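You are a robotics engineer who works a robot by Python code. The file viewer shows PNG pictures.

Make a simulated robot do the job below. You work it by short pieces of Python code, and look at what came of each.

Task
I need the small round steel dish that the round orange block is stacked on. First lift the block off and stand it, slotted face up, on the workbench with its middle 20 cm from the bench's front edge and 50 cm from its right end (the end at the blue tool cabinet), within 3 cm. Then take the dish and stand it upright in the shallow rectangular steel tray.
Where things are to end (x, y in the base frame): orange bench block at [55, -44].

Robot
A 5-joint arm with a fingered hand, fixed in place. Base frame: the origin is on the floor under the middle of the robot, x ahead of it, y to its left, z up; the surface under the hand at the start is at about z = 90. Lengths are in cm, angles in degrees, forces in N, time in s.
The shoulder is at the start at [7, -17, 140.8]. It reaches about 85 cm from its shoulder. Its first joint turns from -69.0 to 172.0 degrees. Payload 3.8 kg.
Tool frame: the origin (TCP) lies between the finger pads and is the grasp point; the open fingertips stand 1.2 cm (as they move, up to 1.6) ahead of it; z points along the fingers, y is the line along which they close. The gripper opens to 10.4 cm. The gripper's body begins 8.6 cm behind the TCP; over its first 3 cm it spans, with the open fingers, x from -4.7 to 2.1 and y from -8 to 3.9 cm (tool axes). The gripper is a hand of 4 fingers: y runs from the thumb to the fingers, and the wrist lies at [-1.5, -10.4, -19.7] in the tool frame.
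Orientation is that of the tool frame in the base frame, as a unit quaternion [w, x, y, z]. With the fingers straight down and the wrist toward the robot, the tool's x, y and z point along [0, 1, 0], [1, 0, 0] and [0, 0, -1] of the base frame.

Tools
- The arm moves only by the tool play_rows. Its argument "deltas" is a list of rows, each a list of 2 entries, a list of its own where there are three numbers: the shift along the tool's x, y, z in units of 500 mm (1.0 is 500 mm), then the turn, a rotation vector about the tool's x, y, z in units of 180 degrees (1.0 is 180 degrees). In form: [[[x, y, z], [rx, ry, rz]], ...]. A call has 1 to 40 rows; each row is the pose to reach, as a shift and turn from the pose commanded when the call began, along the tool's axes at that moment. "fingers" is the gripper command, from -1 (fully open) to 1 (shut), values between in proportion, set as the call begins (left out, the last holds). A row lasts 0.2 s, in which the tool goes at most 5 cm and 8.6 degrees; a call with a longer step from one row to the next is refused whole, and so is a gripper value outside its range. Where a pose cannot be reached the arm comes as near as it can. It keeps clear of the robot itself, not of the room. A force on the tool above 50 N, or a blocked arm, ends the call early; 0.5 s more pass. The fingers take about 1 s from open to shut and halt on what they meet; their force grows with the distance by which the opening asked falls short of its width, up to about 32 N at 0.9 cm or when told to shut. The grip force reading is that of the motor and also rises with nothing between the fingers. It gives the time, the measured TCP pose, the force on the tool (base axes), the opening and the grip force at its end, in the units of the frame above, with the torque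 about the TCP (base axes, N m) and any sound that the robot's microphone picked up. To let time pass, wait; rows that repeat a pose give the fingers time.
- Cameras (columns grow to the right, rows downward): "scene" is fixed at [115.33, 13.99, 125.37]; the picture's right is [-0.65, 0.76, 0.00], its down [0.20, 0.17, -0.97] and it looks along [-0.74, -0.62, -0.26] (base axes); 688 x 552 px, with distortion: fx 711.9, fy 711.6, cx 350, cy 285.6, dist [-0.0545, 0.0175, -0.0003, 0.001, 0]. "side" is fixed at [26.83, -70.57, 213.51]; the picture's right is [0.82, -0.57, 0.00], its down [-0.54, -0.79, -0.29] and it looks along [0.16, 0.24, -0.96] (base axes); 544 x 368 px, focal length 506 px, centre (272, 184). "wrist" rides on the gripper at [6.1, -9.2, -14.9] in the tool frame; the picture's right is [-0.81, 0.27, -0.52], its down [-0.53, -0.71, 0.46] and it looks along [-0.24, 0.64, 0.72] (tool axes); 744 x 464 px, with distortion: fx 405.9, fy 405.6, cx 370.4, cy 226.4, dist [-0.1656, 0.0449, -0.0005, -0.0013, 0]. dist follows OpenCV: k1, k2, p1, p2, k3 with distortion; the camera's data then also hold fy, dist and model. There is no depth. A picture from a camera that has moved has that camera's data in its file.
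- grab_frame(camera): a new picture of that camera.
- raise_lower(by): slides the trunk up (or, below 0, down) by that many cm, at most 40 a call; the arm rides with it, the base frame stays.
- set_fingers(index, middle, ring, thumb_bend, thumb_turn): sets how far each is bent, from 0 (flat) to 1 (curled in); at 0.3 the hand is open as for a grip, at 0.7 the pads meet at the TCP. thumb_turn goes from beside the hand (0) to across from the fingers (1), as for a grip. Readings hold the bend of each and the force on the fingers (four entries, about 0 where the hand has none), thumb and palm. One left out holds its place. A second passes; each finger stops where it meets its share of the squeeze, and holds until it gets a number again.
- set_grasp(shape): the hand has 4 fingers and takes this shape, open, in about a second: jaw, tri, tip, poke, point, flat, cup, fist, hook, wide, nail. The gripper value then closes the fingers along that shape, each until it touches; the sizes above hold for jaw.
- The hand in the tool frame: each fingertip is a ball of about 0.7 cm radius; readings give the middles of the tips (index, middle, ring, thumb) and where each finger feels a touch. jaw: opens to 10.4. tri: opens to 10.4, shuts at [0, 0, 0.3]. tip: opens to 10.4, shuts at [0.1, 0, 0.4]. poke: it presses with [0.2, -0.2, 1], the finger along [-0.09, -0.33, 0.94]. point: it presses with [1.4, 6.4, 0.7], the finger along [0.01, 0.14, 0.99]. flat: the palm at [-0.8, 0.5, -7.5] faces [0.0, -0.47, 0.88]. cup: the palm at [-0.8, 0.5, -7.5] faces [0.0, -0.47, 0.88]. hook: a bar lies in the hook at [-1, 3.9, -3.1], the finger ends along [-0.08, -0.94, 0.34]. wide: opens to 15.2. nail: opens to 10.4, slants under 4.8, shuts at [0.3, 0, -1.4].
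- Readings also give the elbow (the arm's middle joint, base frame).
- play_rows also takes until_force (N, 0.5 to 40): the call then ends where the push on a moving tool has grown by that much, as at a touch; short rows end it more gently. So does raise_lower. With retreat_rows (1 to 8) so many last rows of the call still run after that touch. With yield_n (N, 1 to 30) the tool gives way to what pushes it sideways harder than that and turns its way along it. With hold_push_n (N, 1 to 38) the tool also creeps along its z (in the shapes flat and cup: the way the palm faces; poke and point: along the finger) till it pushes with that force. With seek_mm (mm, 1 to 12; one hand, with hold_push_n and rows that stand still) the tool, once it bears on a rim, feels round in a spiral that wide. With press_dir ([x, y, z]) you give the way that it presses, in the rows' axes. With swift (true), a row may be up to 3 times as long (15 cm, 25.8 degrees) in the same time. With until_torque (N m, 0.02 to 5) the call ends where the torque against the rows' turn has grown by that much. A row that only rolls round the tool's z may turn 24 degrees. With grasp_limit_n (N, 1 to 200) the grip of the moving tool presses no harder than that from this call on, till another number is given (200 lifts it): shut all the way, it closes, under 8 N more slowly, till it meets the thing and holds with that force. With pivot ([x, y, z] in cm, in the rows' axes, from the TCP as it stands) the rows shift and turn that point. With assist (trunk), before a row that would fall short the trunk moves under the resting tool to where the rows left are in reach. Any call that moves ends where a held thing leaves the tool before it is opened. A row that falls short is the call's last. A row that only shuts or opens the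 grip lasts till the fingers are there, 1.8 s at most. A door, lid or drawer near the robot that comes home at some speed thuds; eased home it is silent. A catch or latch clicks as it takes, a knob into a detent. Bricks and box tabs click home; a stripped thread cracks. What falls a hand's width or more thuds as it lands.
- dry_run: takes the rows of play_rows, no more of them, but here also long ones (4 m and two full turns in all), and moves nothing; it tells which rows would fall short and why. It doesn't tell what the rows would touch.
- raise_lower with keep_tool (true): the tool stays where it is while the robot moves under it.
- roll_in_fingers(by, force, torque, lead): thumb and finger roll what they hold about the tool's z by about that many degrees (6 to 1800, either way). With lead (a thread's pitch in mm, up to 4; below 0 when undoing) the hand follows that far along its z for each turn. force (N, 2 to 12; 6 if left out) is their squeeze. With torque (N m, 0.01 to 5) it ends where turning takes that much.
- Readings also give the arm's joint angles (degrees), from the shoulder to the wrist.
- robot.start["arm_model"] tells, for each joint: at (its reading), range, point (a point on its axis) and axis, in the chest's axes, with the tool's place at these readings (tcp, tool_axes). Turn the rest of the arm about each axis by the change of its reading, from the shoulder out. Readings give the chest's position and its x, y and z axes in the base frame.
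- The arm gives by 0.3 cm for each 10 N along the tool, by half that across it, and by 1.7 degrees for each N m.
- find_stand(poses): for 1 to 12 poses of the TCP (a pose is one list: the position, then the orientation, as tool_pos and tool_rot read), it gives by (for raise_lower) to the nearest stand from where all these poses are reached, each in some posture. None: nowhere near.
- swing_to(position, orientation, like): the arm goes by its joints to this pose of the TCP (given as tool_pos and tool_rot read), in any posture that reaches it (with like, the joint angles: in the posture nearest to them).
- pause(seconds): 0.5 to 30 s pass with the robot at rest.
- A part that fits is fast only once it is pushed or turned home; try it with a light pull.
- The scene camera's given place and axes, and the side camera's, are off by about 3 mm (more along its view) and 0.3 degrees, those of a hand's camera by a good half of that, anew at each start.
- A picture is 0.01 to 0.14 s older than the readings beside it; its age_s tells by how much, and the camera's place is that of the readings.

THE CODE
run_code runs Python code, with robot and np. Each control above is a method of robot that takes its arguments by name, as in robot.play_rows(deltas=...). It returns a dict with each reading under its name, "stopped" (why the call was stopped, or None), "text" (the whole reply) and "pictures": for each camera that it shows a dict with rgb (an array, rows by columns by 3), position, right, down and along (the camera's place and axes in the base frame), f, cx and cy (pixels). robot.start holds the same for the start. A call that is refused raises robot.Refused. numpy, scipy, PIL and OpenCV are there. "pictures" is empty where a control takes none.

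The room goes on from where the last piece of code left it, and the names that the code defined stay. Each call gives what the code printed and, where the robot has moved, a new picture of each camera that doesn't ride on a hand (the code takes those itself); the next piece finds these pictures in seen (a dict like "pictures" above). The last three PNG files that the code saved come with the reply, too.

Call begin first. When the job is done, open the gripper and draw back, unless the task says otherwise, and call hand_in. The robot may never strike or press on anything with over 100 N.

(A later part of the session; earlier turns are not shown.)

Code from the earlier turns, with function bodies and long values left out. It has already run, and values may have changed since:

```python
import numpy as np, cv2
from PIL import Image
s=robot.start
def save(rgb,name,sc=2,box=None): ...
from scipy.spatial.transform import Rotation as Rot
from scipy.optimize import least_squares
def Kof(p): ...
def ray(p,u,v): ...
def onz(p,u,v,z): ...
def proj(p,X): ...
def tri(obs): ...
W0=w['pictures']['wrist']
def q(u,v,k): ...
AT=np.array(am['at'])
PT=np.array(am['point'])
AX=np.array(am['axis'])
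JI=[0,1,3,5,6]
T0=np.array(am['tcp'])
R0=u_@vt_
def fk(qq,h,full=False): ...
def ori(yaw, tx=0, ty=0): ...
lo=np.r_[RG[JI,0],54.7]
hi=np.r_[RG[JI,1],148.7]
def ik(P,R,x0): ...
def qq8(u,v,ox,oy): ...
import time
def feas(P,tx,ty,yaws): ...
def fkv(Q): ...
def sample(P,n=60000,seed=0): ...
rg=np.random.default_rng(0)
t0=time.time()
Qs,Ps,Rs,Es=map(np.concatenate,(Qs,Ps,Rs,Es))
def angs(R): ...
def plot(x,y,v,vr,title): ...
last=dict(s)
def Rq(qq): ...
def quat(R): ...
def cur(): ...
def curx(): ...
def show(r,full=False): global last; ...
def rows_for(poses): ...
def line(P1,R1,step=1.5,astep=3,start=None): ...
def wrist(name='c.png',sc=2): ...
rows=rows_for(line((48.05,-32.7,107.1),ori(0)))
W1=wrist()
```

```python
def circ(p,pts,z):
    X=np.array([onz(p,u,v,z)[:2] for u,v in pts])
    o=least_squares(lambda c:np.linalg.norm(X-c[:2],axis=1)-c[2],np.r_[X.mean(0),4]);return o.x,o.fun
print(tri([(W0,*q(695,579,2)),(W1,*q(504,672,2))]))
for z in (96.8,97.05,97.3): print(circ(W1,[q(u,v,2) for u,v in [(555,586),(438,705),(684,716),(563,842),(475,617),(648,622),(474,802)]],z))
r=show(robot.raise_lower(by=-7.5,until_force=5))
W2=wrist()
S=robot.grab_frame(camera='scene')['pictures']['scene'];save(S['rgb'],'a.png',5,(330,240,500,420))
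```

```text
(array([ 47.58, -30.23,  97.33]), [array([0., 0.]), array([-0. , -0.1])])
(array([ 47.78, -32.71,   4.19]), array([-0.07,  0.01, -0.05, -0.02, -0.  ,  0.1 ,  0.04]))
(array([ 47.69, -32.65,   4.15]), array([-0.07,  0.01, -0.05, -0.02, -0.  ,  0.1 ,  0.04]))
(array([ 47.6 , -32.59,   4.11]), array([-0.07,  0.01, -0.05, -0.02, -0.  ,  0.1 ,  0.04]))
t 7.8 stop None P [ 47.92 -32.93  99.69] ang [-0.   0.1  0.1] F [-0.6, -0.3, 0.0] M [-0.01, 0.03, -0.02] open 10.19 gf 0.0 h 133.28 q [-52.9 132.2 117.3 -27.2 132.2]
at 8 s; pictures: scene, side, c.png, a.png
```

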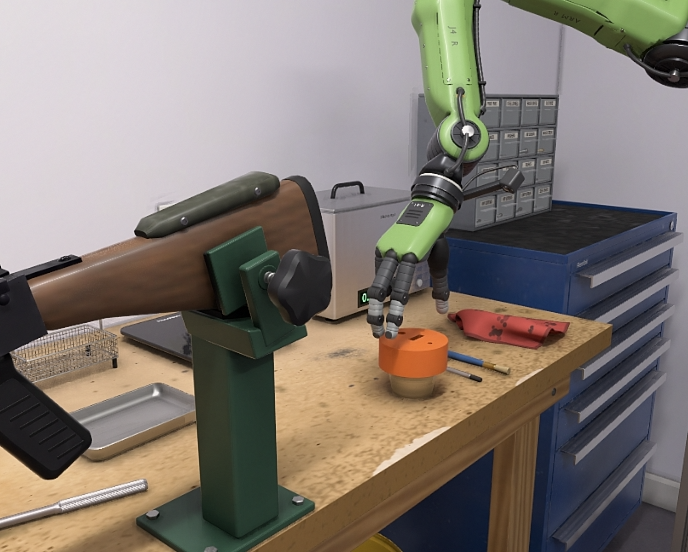

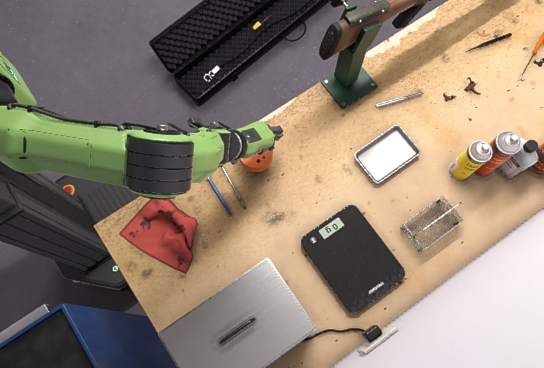

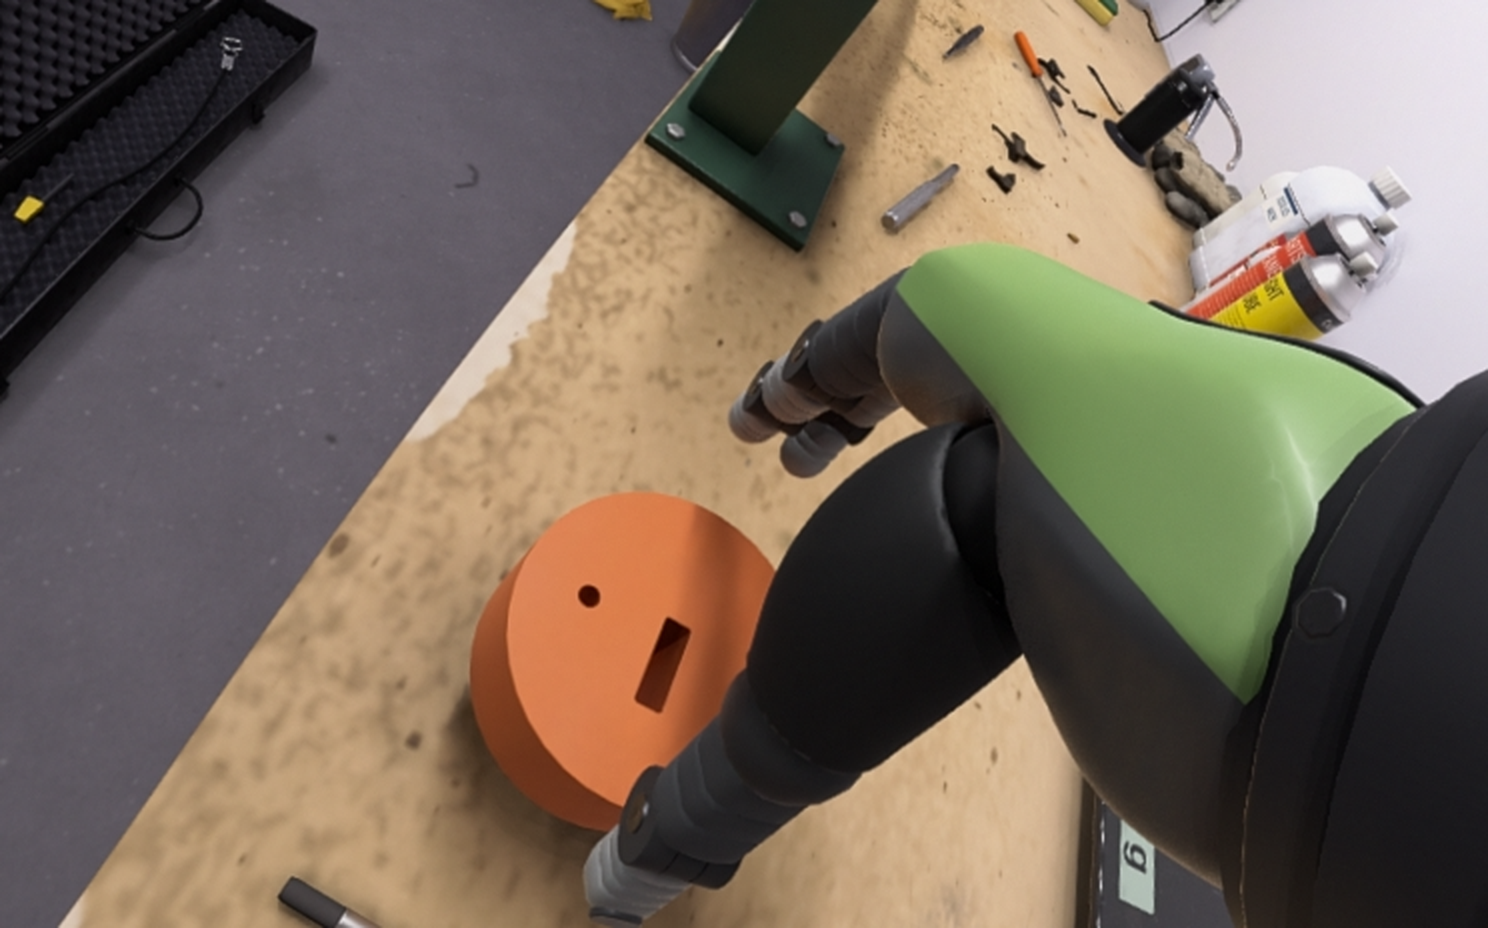

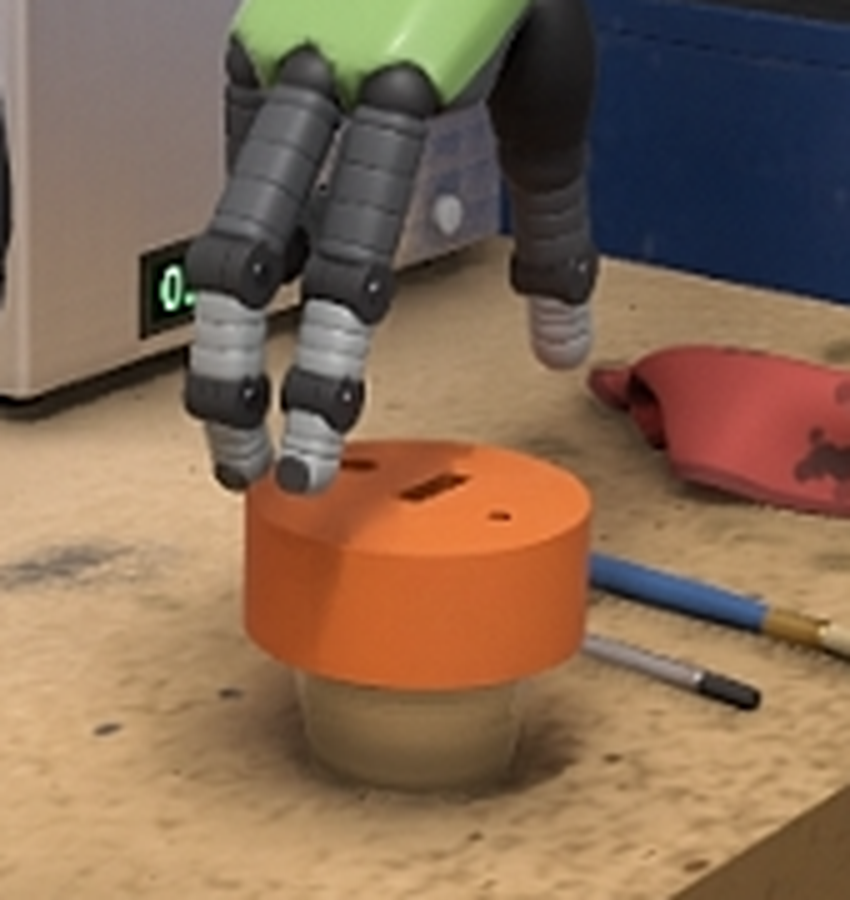

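```python
def tips():
    P,R=cur();return np.array(last['fingertips'])@R.T+P
print(tips())
print('wrist',proj(W2,tips())*2+.5)
print('scene',(proj(S,tips())+.5-[330,240])*5-.5)
print(tri([(W0,*q(695,579,2)),(W1,*q(504,672,2)),(W2,*q(589,596,2))]))
for z in (97.05,97.3): print(circ(W2,[q(u,v,2) for u,v in [(640,492),(507,628),(770,565),(610,801),(550,521),(710,511),(540,738)]],z))
print(last['text'])
```

```text
[[ 53.7  -32.03  99.44]
 [ 53.79 -33.85  99.35]
 [ 47.26 -35.42 105.19]
 [ 41.9  -32.93  99.47]]
wrist [[758.09 414.72]
 [810.07 449.96]
 [984.37 603.1 ]
 [631.78 871.39]]
scene [[308.98 463.11]
 [243.39 451.53]
 [361.06 144.16]
 [561.55 340.51]]
(array([ 47.63, -30.31,  97.26]), [array([0.7, 0.4]), array([1.1, 0.2]), array([-2.4, -0.9])])
(array([ 47.76, -32.8 ,   4.14]), array([-0.03, -0.03,  0.  ,  0.03,  0.06, -0.  , -0.02]))
(array([ 47.63, -32.71,   4.08]), array([-0.03, -0.03,  0.  ,  0.03,  0.06, -0.  , -0.02]))
t: 7.8
tool_pos: [47.92, -32.93, 99.69]
tool_rot: [0.0, 0.707, 0.707, 0.001]
ft_force: [-0.6, -0.3, 0.0]
moment: [-0.01, 0.03, -0.02]
opening: 10.19
gripper_force: 0.0
shape: tri
bend: [0.31, 0.3, 0.95, 0.3, 0.97]
finger forces: [0.0, 0.0, 0.0, 0.0, 0.1, 0.0]
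fingertips: [[0.9, 5.78, 0.26], [-0.92, 5.87, 0.35], [-2.48, -0.65, -5.5], [0.0, -6.02, 0.21]]
joint angles: [-52.9, 132.2, 0.0, 117.3, 0.0, -27.2, 132.2]
elbow: [26.62, -42.27, 144.64]
trunk travel left (down, up): [-78.5, 15.5]
chest position: [-0.03, -0.11, 133.28]
chest axes: [[1.0, 0.0, 0.0002], [0.0, 1.0, 0.0006], [-0.0002, -0.0006, 1.0]]
at 8 s; pictures: none, as the robot has not moved
```

```python
r=show(robot.play_rows(deltas=rows_for(line((47.92,-32.78,99.69),ori(0)))))
r=show(robot.raise_lower(by=-4.05,until_force=3))
Z=[[0,0,0],[0,0,0]]
W3=wrist()
S=robot.grab_frame(camera='scene')['pictures']['scene'];save(S['rgb'],'a.png',5,(330,240,500,420))
print(r['text'])
```

```text
t 8.3 stop None P [ 47.96 -32.74  99.69] ang [0.  0.  0.2] F [0.2, -0.2, 0.8] M [-0.02, -0.05, 0.0] open 10.19 gf 0.1 h 133.29 q [-53.  132.6 117.6 -27.5 132.6]
t 11.3 stop None P [ 47.92 -32.71  95.67] ang [-0.   0.1  0.1] F [0.3, 0.3, -0.3] M [-0.01, 0.0, -0.01] open 10.19 gf 0.0 h 129.22 q [-52.8 132.4 117.6 -27.4 132.4]
t: 11.3
tool_pos: [47.92, -32.71, 95.67]
tool_rot: [0.0, 0.707, 0.707, 0.001]
ft_force: [0.3, 0.3, -0.3]
moment: [-0.01, 0.0, -0.01]
opening: 10.19
gripper_force: 0.0
shape: tri
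bend: [0.31, 0.3, 0.95, 0.3, 0.97]
finger forces: [0.0, 0.0, 0.0, 0.0, 0.1, 0.1]
fingertips: [[0.9, 5.78, 0.26], [-0.92, 5.87, 0.35], [-2.48, -0.65, -5.5], [0.0, -6.02, 0.21]]
joint angles: [-52.8, 132.4, 0.0, 117.6, 0.0, -27.4, 132.4]
elbow: [27.19, -42.13, 140.77]
trunk travel left (down, up): [-74.5, 19.5]
chest position: [-0.02, -0.11, 129.22]
chest axes: [[1.0, 0.0, 0.0], [0.0, 1.0, 0.0005], [0.0, -0.0005, 1.0]]
at 11 s; pictures: scene, side, c.png, a.png
```

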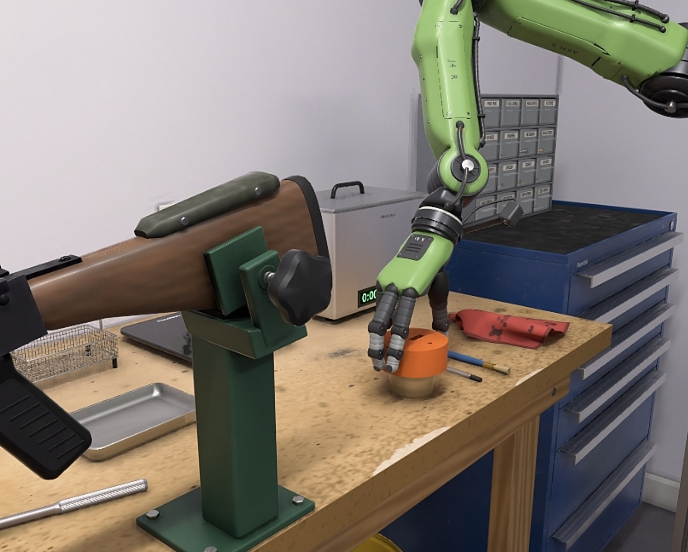

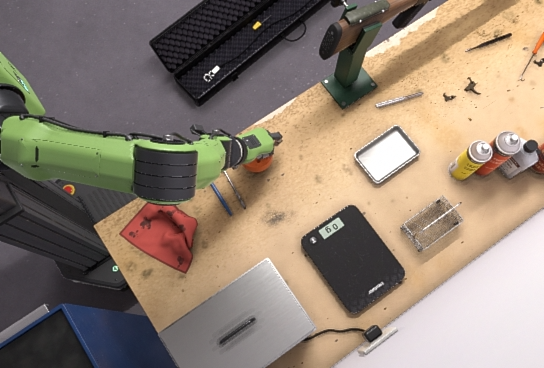

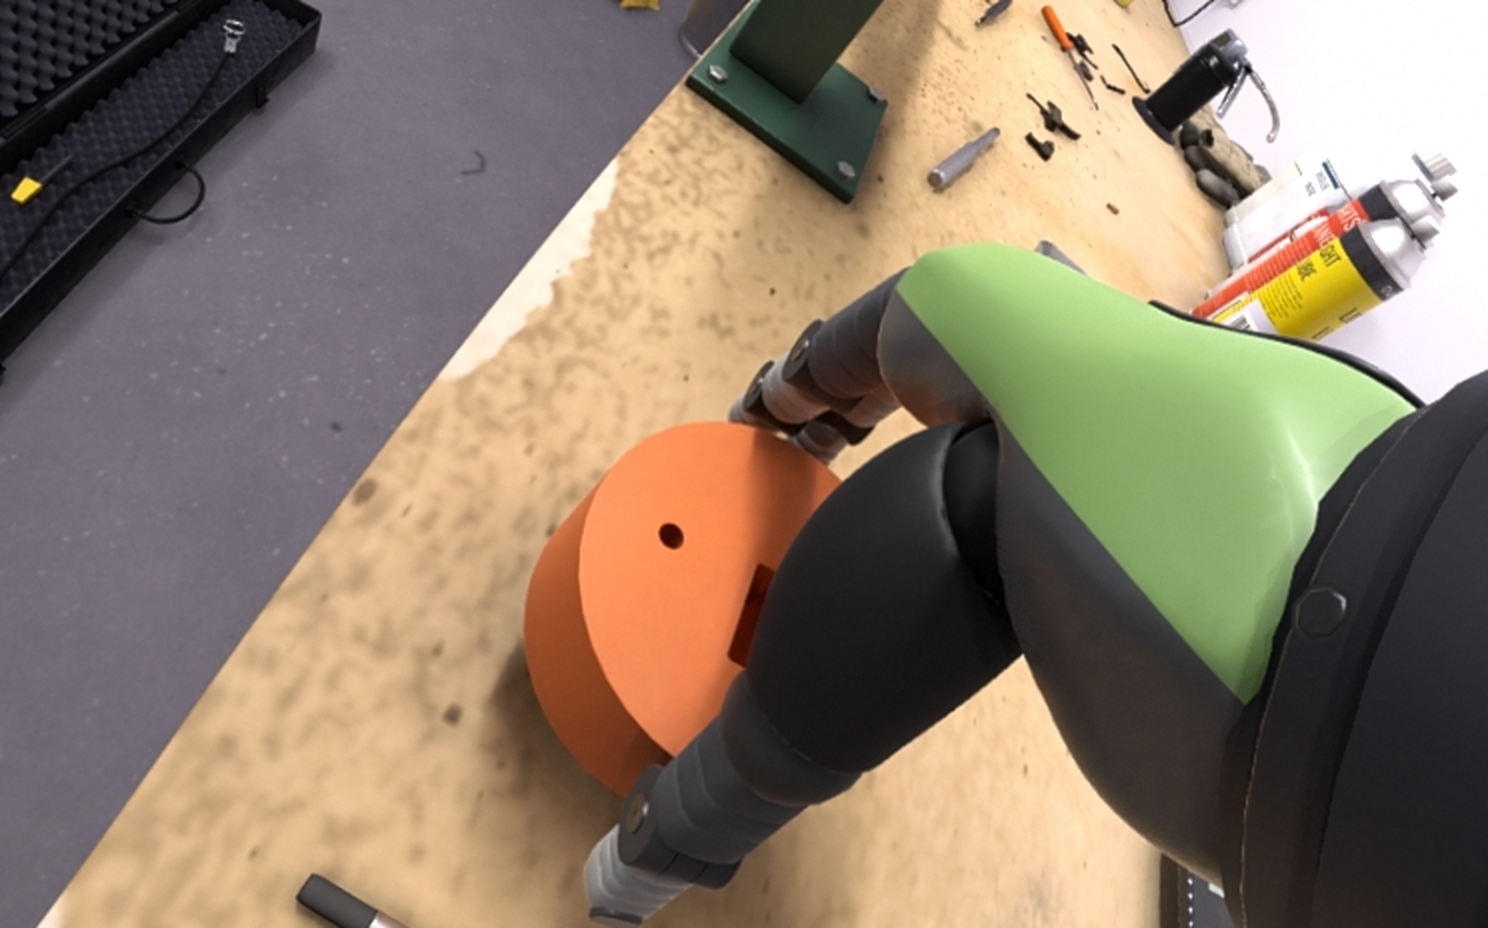

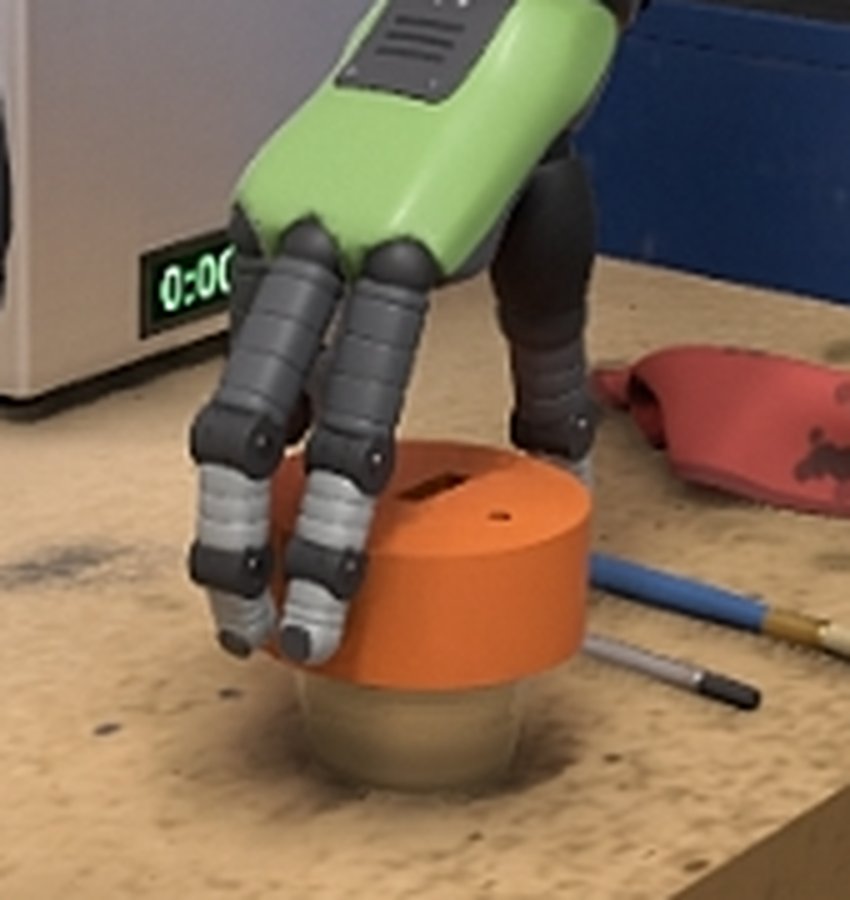

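```python
r=show(robot.play_rows(deltas=[Z]*6,fingers=1,grasp_limit_n=6));print(r['finger forces'],r['fingertips'])
r=show(robot.play_rows(deltas=[Z]*4,fingers=1,grasp_limit_n=16),True)
W4=wrist()
S=robot.grab_frame(camera='scene')['pictures']['scene'];save(S['rgb'],'a.png',5,(330,240,500,420))
```

```text
t 13.3 stop None P [ 47.91 -32.7   95.66] ang [-0.   0.1  0.1] F [-1.2, -0.3, -0.1] M [-0.04, 0.04, -0.01] open 7.77 gf 6.4 h 129.23 q [-52.9 132.5 117.5 -27.4 132.5]
[2.6, 2.9, 0.0, 0.0, 5.9, 0.0] [[0.9, 4.56, 0.36], [-0.88, 4.71, 0.36], [-2.47, -0.75, -6.24], [-0.01, -4.72, 0.29]]
t 14.2 stop None P [ 47.89 -32.69  95.67] ang [-0.   0.1  0.1] F [-0.9, 0.1, 0.2] M [0.01, 0.06, 0.0] open 7.7 gf 15.7 h 129.23 q [-52.8 132.4 117.5 -27.4 132.5]
t: 14.2
tool_pos: [47.89, -32.69, 95.67]
tool_rot: [0.0, 0.707, 0.707, 0.001]
ft_force: [-0.9, 0.1, 0.2]
mean force: [-0.85, 0.57, 1.06]
moment: [0.01, 0.06, 0.0]
opening: 7.7
gripper_force: 15.7
shape: tri
bend: [0.4, 0.4, 1.0, 0.42, 0.99]
finger forces: [7.3, 7.9, 0.0, 0.0, 15.9, 0.0]
fingertips: [[0.9, 4.56, 0.36], [-0.88, 4.71, 0.36], [-2.52, -0.46, -6.57], [0.11, -4.62, 0.26]]
touch: [[0.82, 4.11, 0.39], [-0.8, 4.21, 0.4], -, [-0.02, -4.07, 0.31]]
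joint angles: [-52.8, 132.4, 0.0, 117.5, 0.0, -27.4, 132.5]
elbow: [27.27, -42.18, 140.72]
joints allow a turn about the tool's z of: [0.0, 0.0]
trunk travel left (down, up): [-74.5, 19.5]
chest position: [-0.04, -0.07, 129.23]
chest axes: [[1.0, 0.0, 0.0002], [0.0, 1.0, 0.0001], [-0.0002, -0.0001, 1.0]]
at 14 s; pictures: scene, side, c.png, a.png
```

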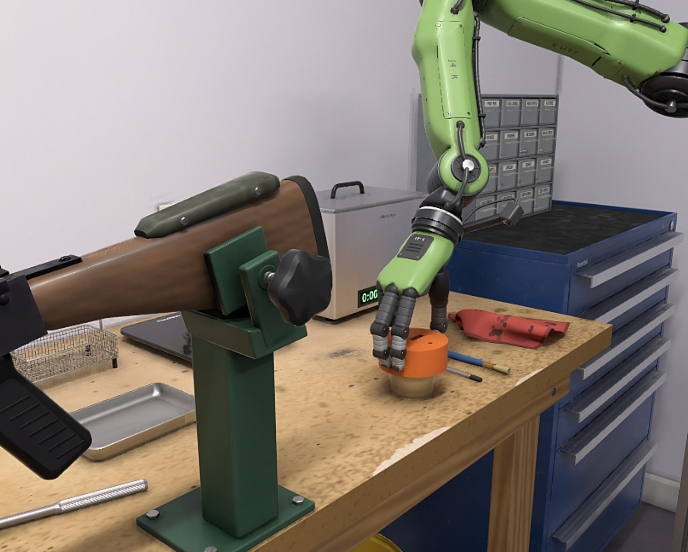

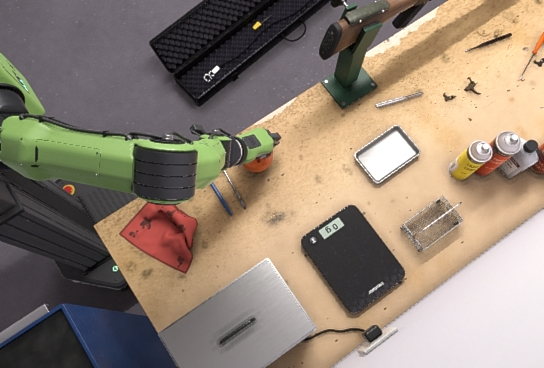

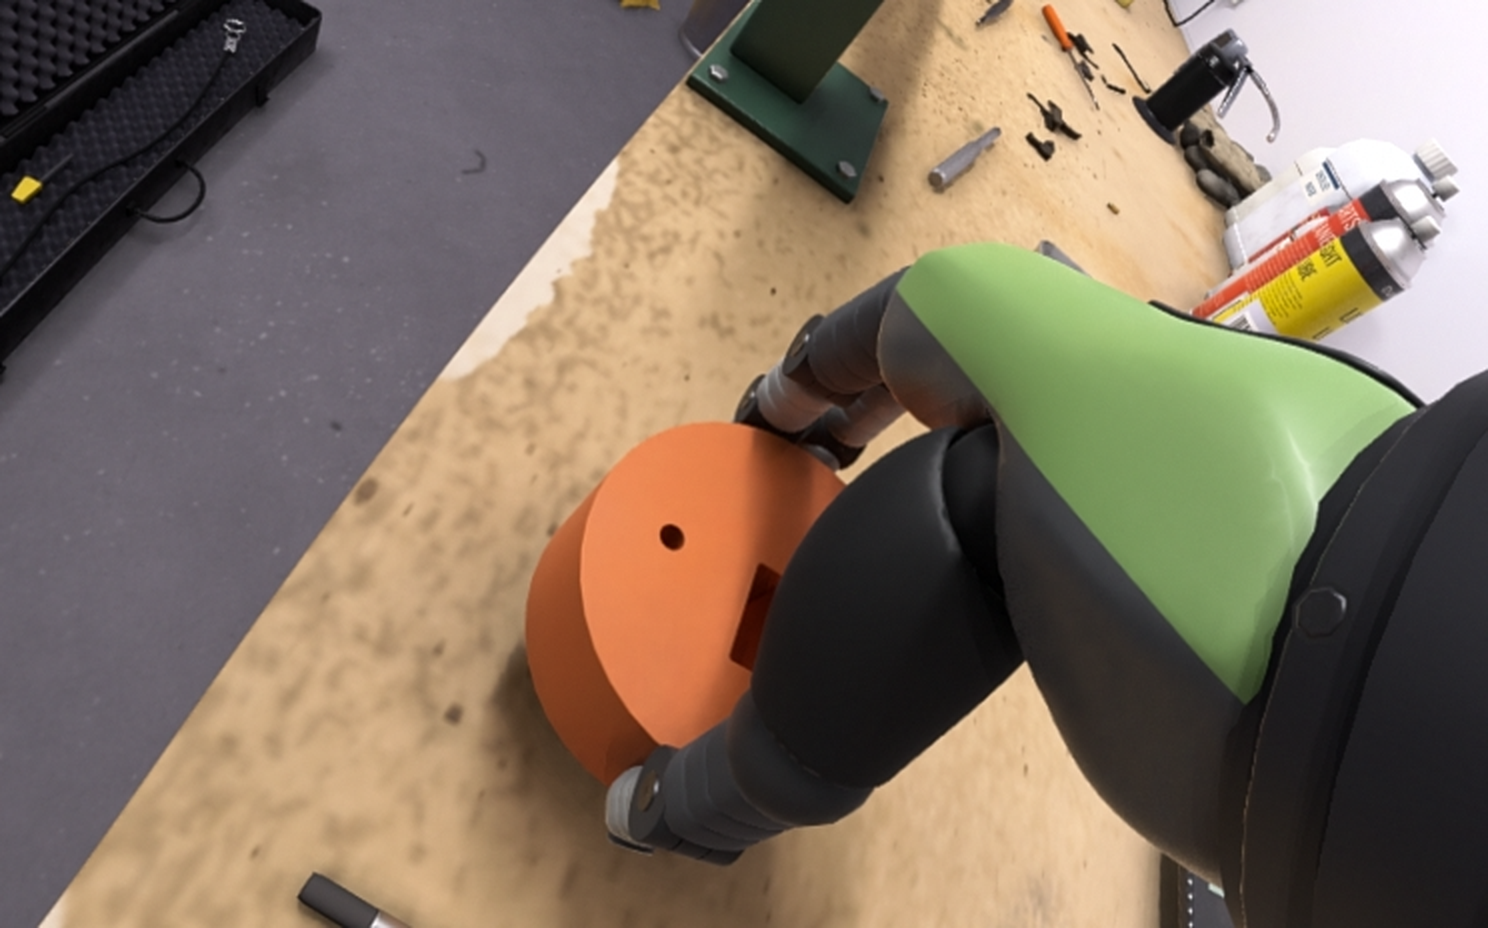

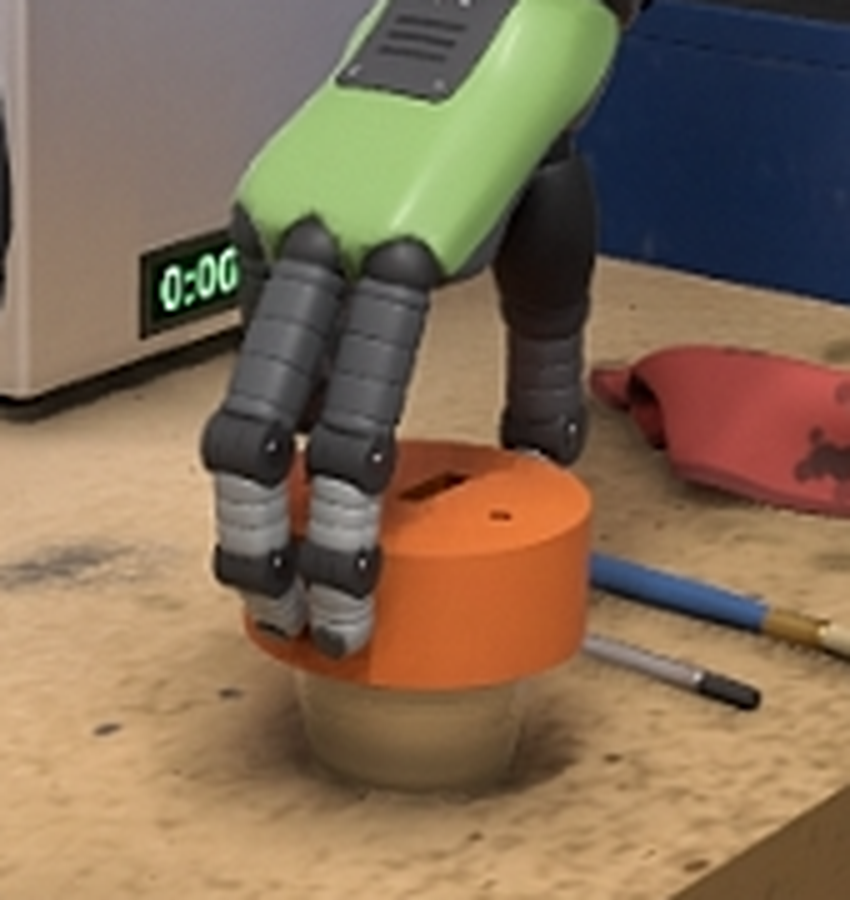

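```python
r=show(robot.raise_lower(by=1.0,until_force=15))
r=show(robot.pause(seconds=0.6));print(r.get('mean force'),r['finger forces'],r.get('touch'))
if r['gripper_force']>10 and r['opening']>7:
    r=show(robot.raise_lower(by=3.0,until_force=15))
    r=show(robot.pause(seconds=0.6));print(r.get('mean force'),r['finger forces'],r.get('touch'))
W5=wrist()
S=robot.grab_frame(camera='scene')['pictures']['scene'];save(S['rgb'],'a.png',5,(330,240,500,420))
```

```text
t 15.3 stop None P [ 48.   -32.79  96.68] ang [-0.   0.1  0.1] F [-0.2, 0.4, -1.8] M [-0.04, -0.03, -0.02] open 7.71 gf 15.9 h 130.22 q [-52.8 132.4 117.6 -27.4 132.4]
t 15.9 stop None P [ 47.99 -32.77  96.67] ang [-0.   0.1  0.1] F [0.3, -0.6, -2.4] M [-0.01, 0.02, 0.01] open 7.71 gf 16.5 h 130.18 q [-52.8 132.4 117.6 -27.4 132.5]
[-0.34, 0.01, -2.03] [7.4, 8.2, 0.0, 0.1, 15.5, 0.1] [[0.79, 4.21, 0.36], [-0.82, 4.17, 0.41], None, [0.04, -4.12, 0.38]]
t 18.3 stop None P [ 47.93 -32.69  99.63] ang [0.1 0.2 0.2] F [-0.2, 0.2, -1.7] M [0.05, -0.01, -0.02] open 7.71 gf 16.1 h 133.07 q [-52.5 132.1 117.8 -27.5 132.1]
t 18.9 stop None P [ 47.93 -32.69  99.64] ang [0.1 0.2 0.2] F [0.1, -0.3, -1.1] M [0.01, -0.01, 0.0] open 7.71 gf 15.9 h 133.06 q [-52.5 132.1 117.8 -27.5 132.1]
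[0.24, 0.18, -1.95] [7.5, 8.3, 0.1, 0.0, 15.5, 0.0] [[0.77, 4.27, 0.33], [-0.76, 4.17, 0.42], None, [-0.04, -4.12, 0.34]]
at 19 s; pictures: scene, side, c.png, a.png
```

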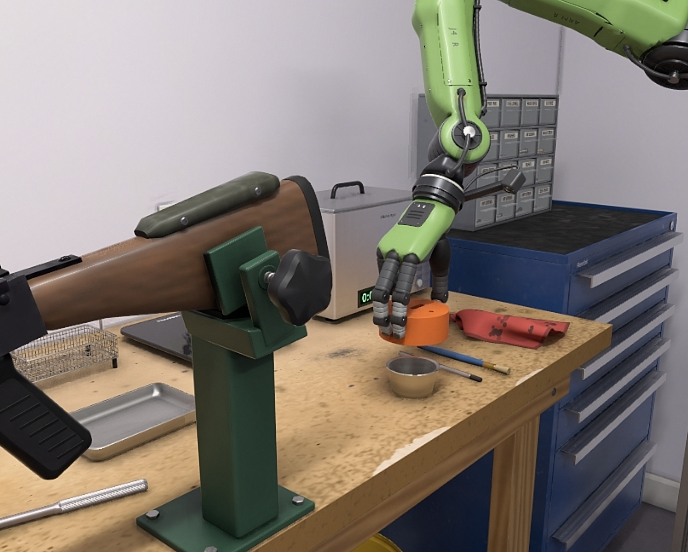

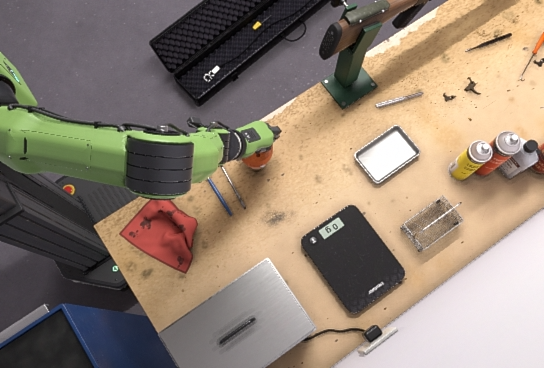

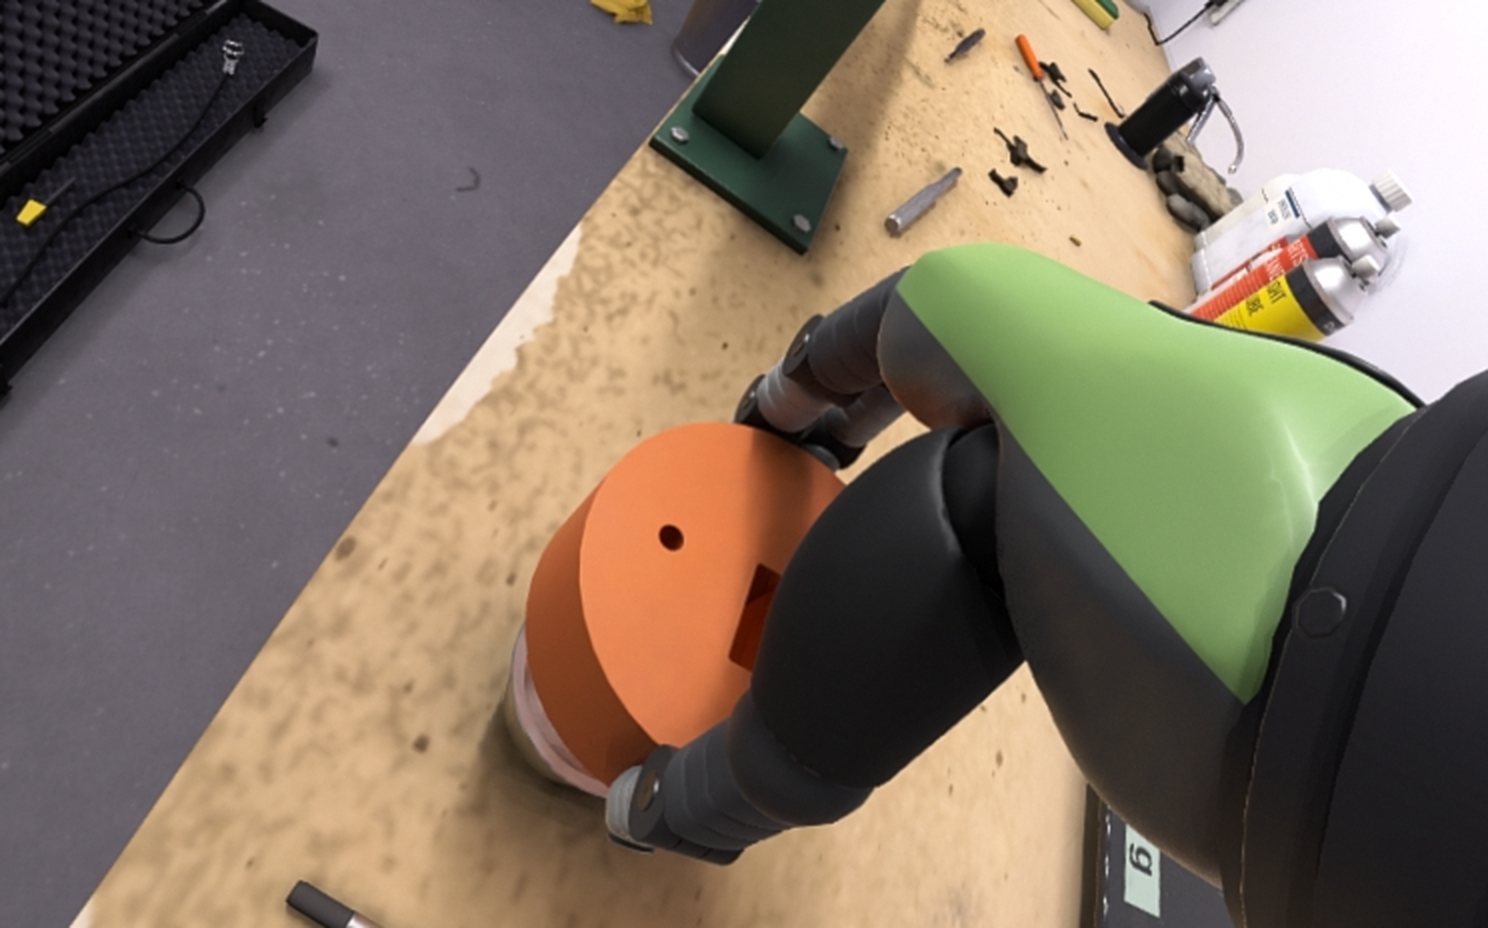

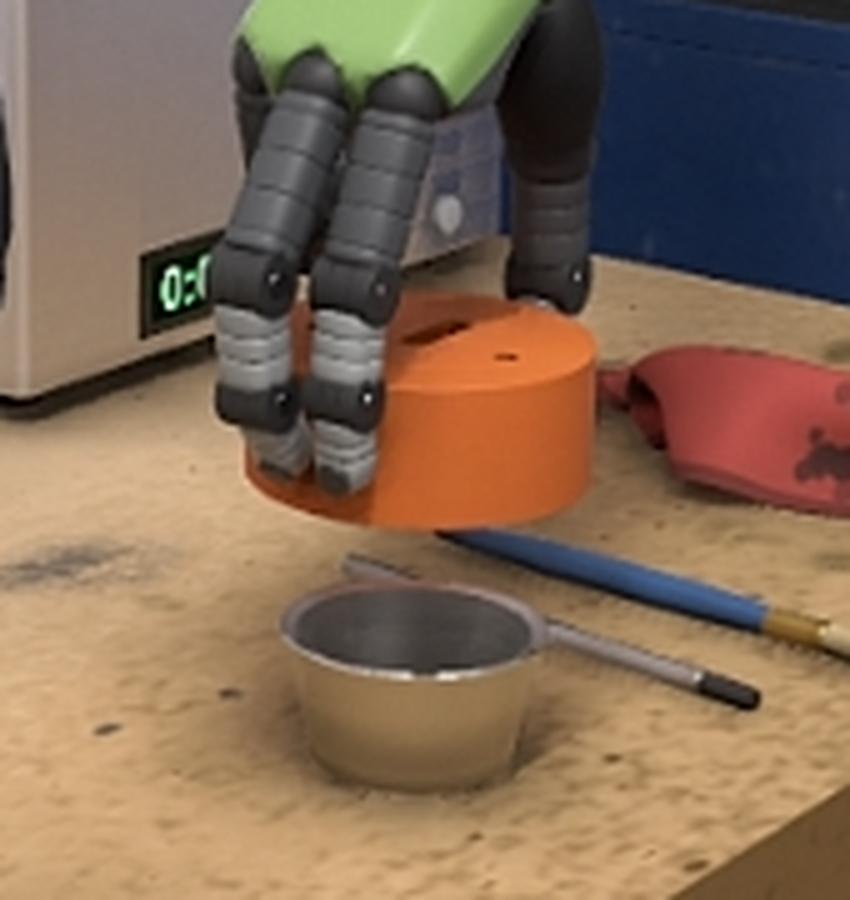

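```python
def ik_yaw(P,tx,ty,h,x0,yaw0):
    def f(x):
        p,r=fk(x[:5],h);return np.r_[p-P,Rot.from_matrix(r@ori(x[5],tx,ty).T).as_rotvec()*30]
    o=least_squares(f,np.r_[np.clip(x0[:5],lo[:5]+1e-3,hi[:5]-1e-3),yaw0],bounds=(np.r_[lo[:5],-180],np.r_[hi[:5],180]))
    return o.x,np.linalg.norm(o.fun)
P0,_=cur();x=curx();h=x[5];yaw=0;poses=[]
for k in range(1,15):
    u=k/14;u=u*u*(3-2*u)
    P=P0+(np.array([55,-44,P0[2]])-P0)*u
    x,e=ik_yaw(P,0,0,h,x,yaw);yaw=x[5];poses.append((P,ori(yaw)))
print(x,e)
rows=rows_for(poses);d=robot.dry_run(deltas=rows)['text'];print(d)
if 'every row' in d:
    r=show(robot.play_rows(deltas=rows))
W6=wrist()
```

```text
[-58.26 132.41  90.86  -8.13 139.82  -8.94] 3.5465615808642217e-13
every row is in reach
fingertips at the last pose, as now bent (base frame): [[59.6, -43.9, 99.2], [59.5, -45.7, 99.2], [54.2, -46.4, 106.2], [50.4, -43.3, 99.3]]
t 22.0 stop None P [ 54.98 -44.1   99.64] ang [-9.2 -0.1 -0.5] F [-0.4, 0.4, -2.2] M [0.04, 0.02, -0.01] open 7.7 gf 15.9 h 133.51 q [-59.1 132.9  90.8  -8.9 140.3]
at 22 s; pictures: scene, side, c.png
```

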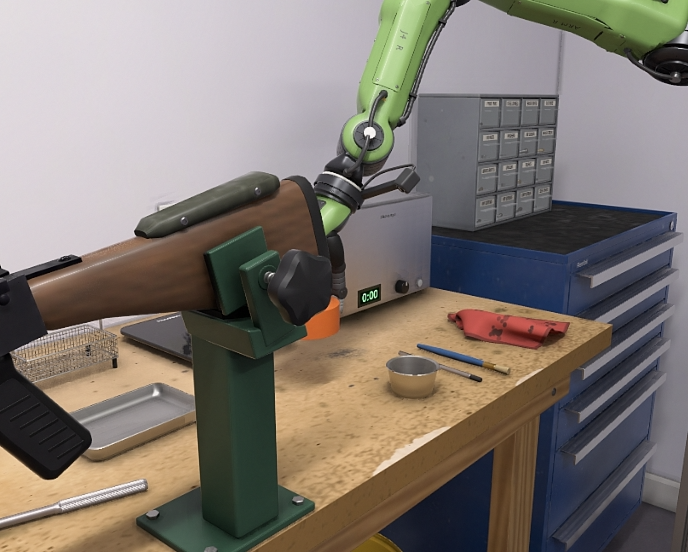

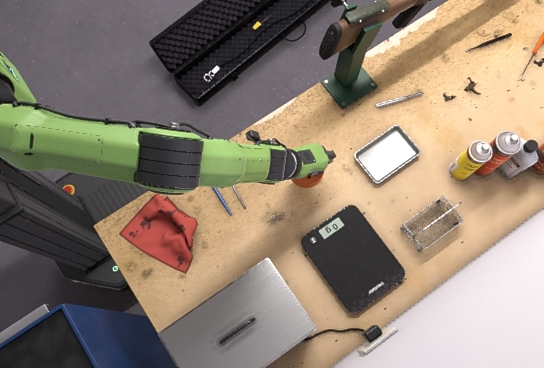

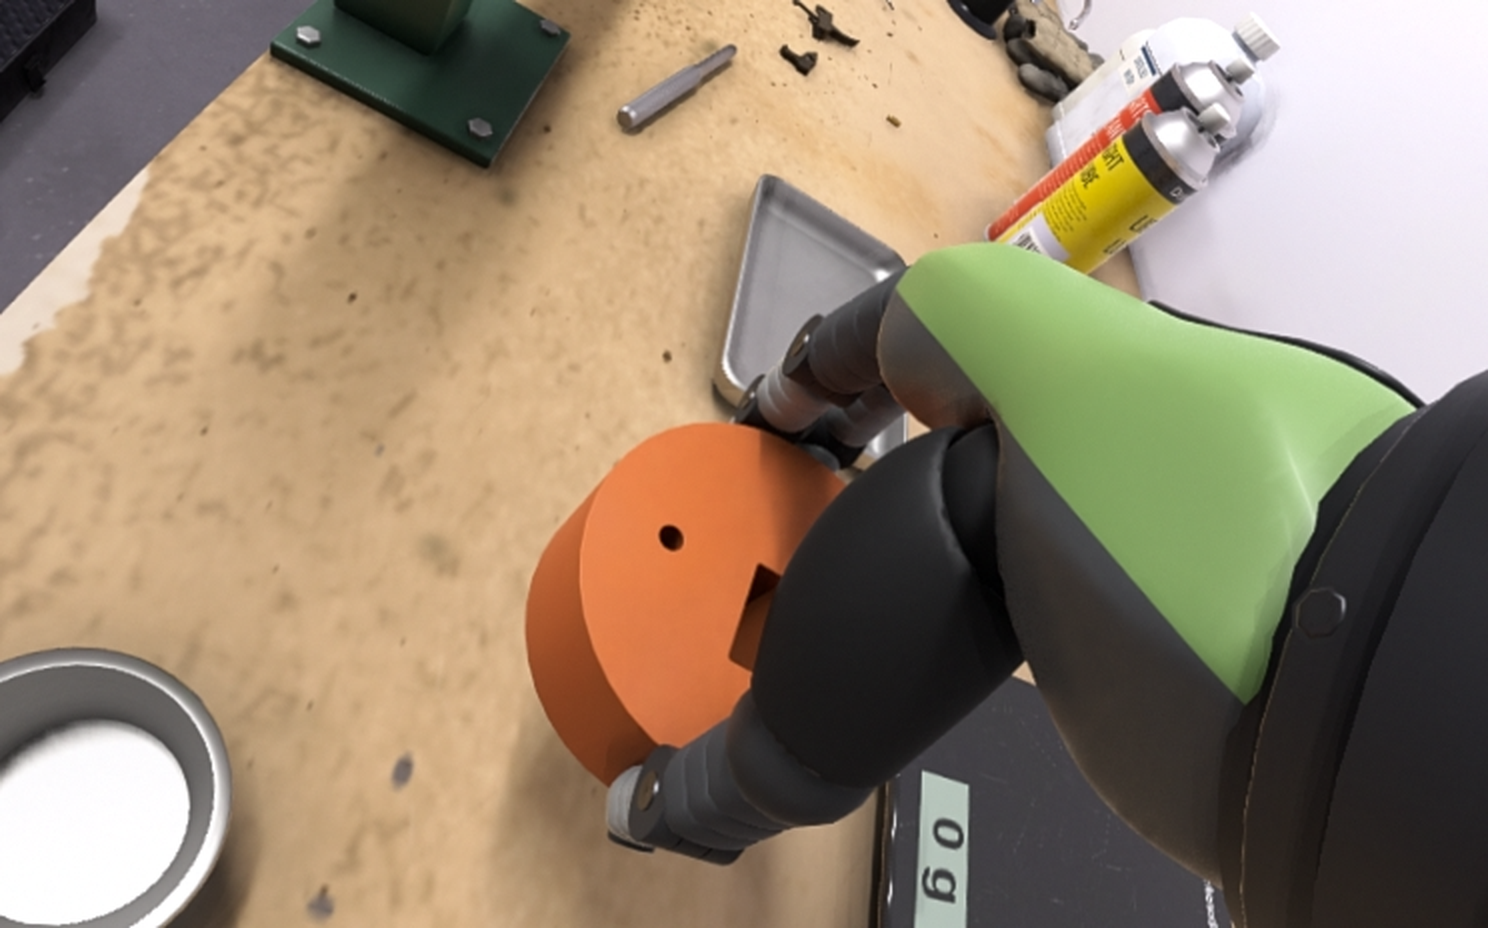

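```python
r=show(robot.raise_lower(by=-6.8,until_force=4))
for i in range(6):
    r=show(robot.raise_lower(by=-0.3,until_force=2))
    r=show(robot.pause(seconds=0.5));print(r.get('mean force'))
    if r['mean force'][2]>-0.5: break
print(r['text'])
W7=wrist()
```

```text
t 26.7 stop None P [ 54.91 -44.12  92.69] ang [-9.1 -0.  -0.4] F [-0.5, 0.5, -1.0] M [-0.01, 0.03, 0.01] open 7.77 gf 16.2 h 126.54 q [-58.7 132.6  91.1  -8.9 140. ]
t 27.6 stop None P [ 55.01 -44.2   92.52] ang [-9.1 -0.1 -0.3] F [0.5, -0.7, -2.3] M [-0.01, -0.01, -0.02] open 7.76 gf 16.1 h 126.32 q [-58.9 132.9  90.9  -8.9 140.2]
t 28.1 stop None P [ 54.98 -44.2   92.5 ] ang [-9.1 -0.1 -0.3] F [0.2, -0.1, -1.9] M [0.05, 0.02, 0.01] open 7.7 gf 16.4 h 126.32 q [-58.9 132.9  90.9  -8.9 140.2]
[0.12, -0.18, -1.96]
t 28.8 stop None P [ 54.89 -44.07  92.28] ang [-9.1 -0.1 -0.3] F [1.0, 0.0, -0.4] M [-0.02, -0.02, 0.01] open 7.7 gf 16.4 h 125.95 q [-58.8 132.7  90.9  -8.8 140.1]
t 29.3 stop None P [ 54.9  -44.05  92.29] ang [-9.1 -0.1 -0.3] F [-1.0, -0.1, -1.8] M [0.03, -0.02, 0.01] open 7.7 gf 16.3 h 125.96 q [-58.8 132.8  90.9  -8.8 140.1]
[0.25, -0.13, -2.0]
t 30.2 stop the force on the tool changed by as much as was asked; the commanded pose is now the measured one P [ 54.91 -44.13  92.1 ] ang [-9.1  0.  -0.3] F [-0.4, 0.4, -1.0] M [-0.04, -0.03, -0.03] open 7.65 gf 15.7 h 125.85 q [-58.6 132.5  91.   -8.7 139.8]
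t 30.8 stop None P [ 54.92 -44.13  92.1 ] ang [-9.1  0.  -0.3] F [-0.2, -0.7, -1.6] M [-0.01, 0.0, 0.01] open 7.65 gf 16.0 h 125.85 q [-58.6 132.5  91.   -8.7 139.8]
[-0.28, 0.58, -1.8]
t 31.7 stop the force on the tool changed by as much as was asked; the commanded pose is now the measured one P [ 54.91 -44.14  92.09] ang [-9.1  0.  -0.3] F [0.0, 0.1, -1.8] M [-0.01, 0.02, 0.0] open 7.65 gf 16.1 h 125.84 q [-58.6 132.5  91.   -8.7 139.8]
t 32.2 stop None P [ 54.9  -44.14  92.1 ] ang [-9.1  0.  -0.3] F [-0.1, -0.5, -1.6] M [-0.04, -0.04, 0.03] open 7.65 gf 16.1 h 125.85 q [-58.6 132.5  91.   -8.7 139.8]
[-0.24, 0.2, -1.9]
t 33.1 stop the force on the tool changed by as much as was asked; the commanded pose is now the measured one P [ 54.89 -44.14  92.1 ] ang [-9.1  0.  -0.3] F [0.2, 0.6, -2.4] M [-0.01, 0.0, 0.02] open 7.65 gf 16.1 h 125.84 q [-58.5 132.5  91.   -8.7 139.8]
t 33.6 stop None P [ 54.89 -44.15  92.1 ] ang [-9.1  0.  -0.3] F [0.8, 0.1, -1.6] M [0.02, -0.03, 0.02] open 7.65 gf 16.3 h 125.85 q [-58.6 132.5  91.   -8.7 139.8]
[-0.2, -0.05, -1.89]
t 34.6 stop the force on the tool changed by as much as was asked; the commanded pose is now the measured one P [ 54.93 -44.25  92.08] ang [-9.1  0.  -0.3] F [-0.8, 0.1, -2.2] M [0.01, 0.03, -0.04] open 7.64 gf 16.4 h 125.84 q [-58.6 132.5  90.9  -8.6 139.7]
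t 35.1 stop None P [ 54.94 -44.25  92.08] ang [-9.1  0.  -0.3] F [0.2, -0.5, -2.4] M [0.0, 0.0, 0.01] open 7.64 gf 16.4 h 125.85 q [-58.6 132.4  90.9  -8.6 139.8]
[-0.15, -0.18, -1.45]
t: 35.1
tool_pos: [54.94, -44.25, 92.08]
tool_rot: [0.002, 0.761, 0.649, -0.002]
ft_force: [0.2, -0.5, -2.4]
mean force: [-0.15, -0.18, -1.45]
moment: [0.0, 0.0, 0.01]
opening: 7.64
gripper_force: 16.4
shape: tri
bend: [0.4, 0.4, 1.0, 0.42, 0.99]
finger forces: [8.1, 7.9, 0.0, 0.0, 16.0, 0.1]
fingertips: [[0.87, 4.54, 0.43], [-0.9, 4.6, 0.39], [-2.52, -0.46, -6.57], [-0.04, -4.47, 0.32]]
touch: [[0.76, 4.1, 0.43], [-0.84, 4.19, 0.31], -, [0.06, -4.1, 0.32]]
joint angles: [-58.6, 132.4, 0.0, 90.9, 0.0, -8.6, 139.8]
elbow: [28.03, -42.01, 135.1]
trunk travel left (down, up): [-71.0, 23.0]
chest position: [0.06, -0.03, 125.85]
chest axes: [[1.0, 0.0, -0.0002], [0.0, 1.0, 0.0005], [0.0002, -0.0005, 1.0]]
at 35 s; pictures: scene, side, c.png
```

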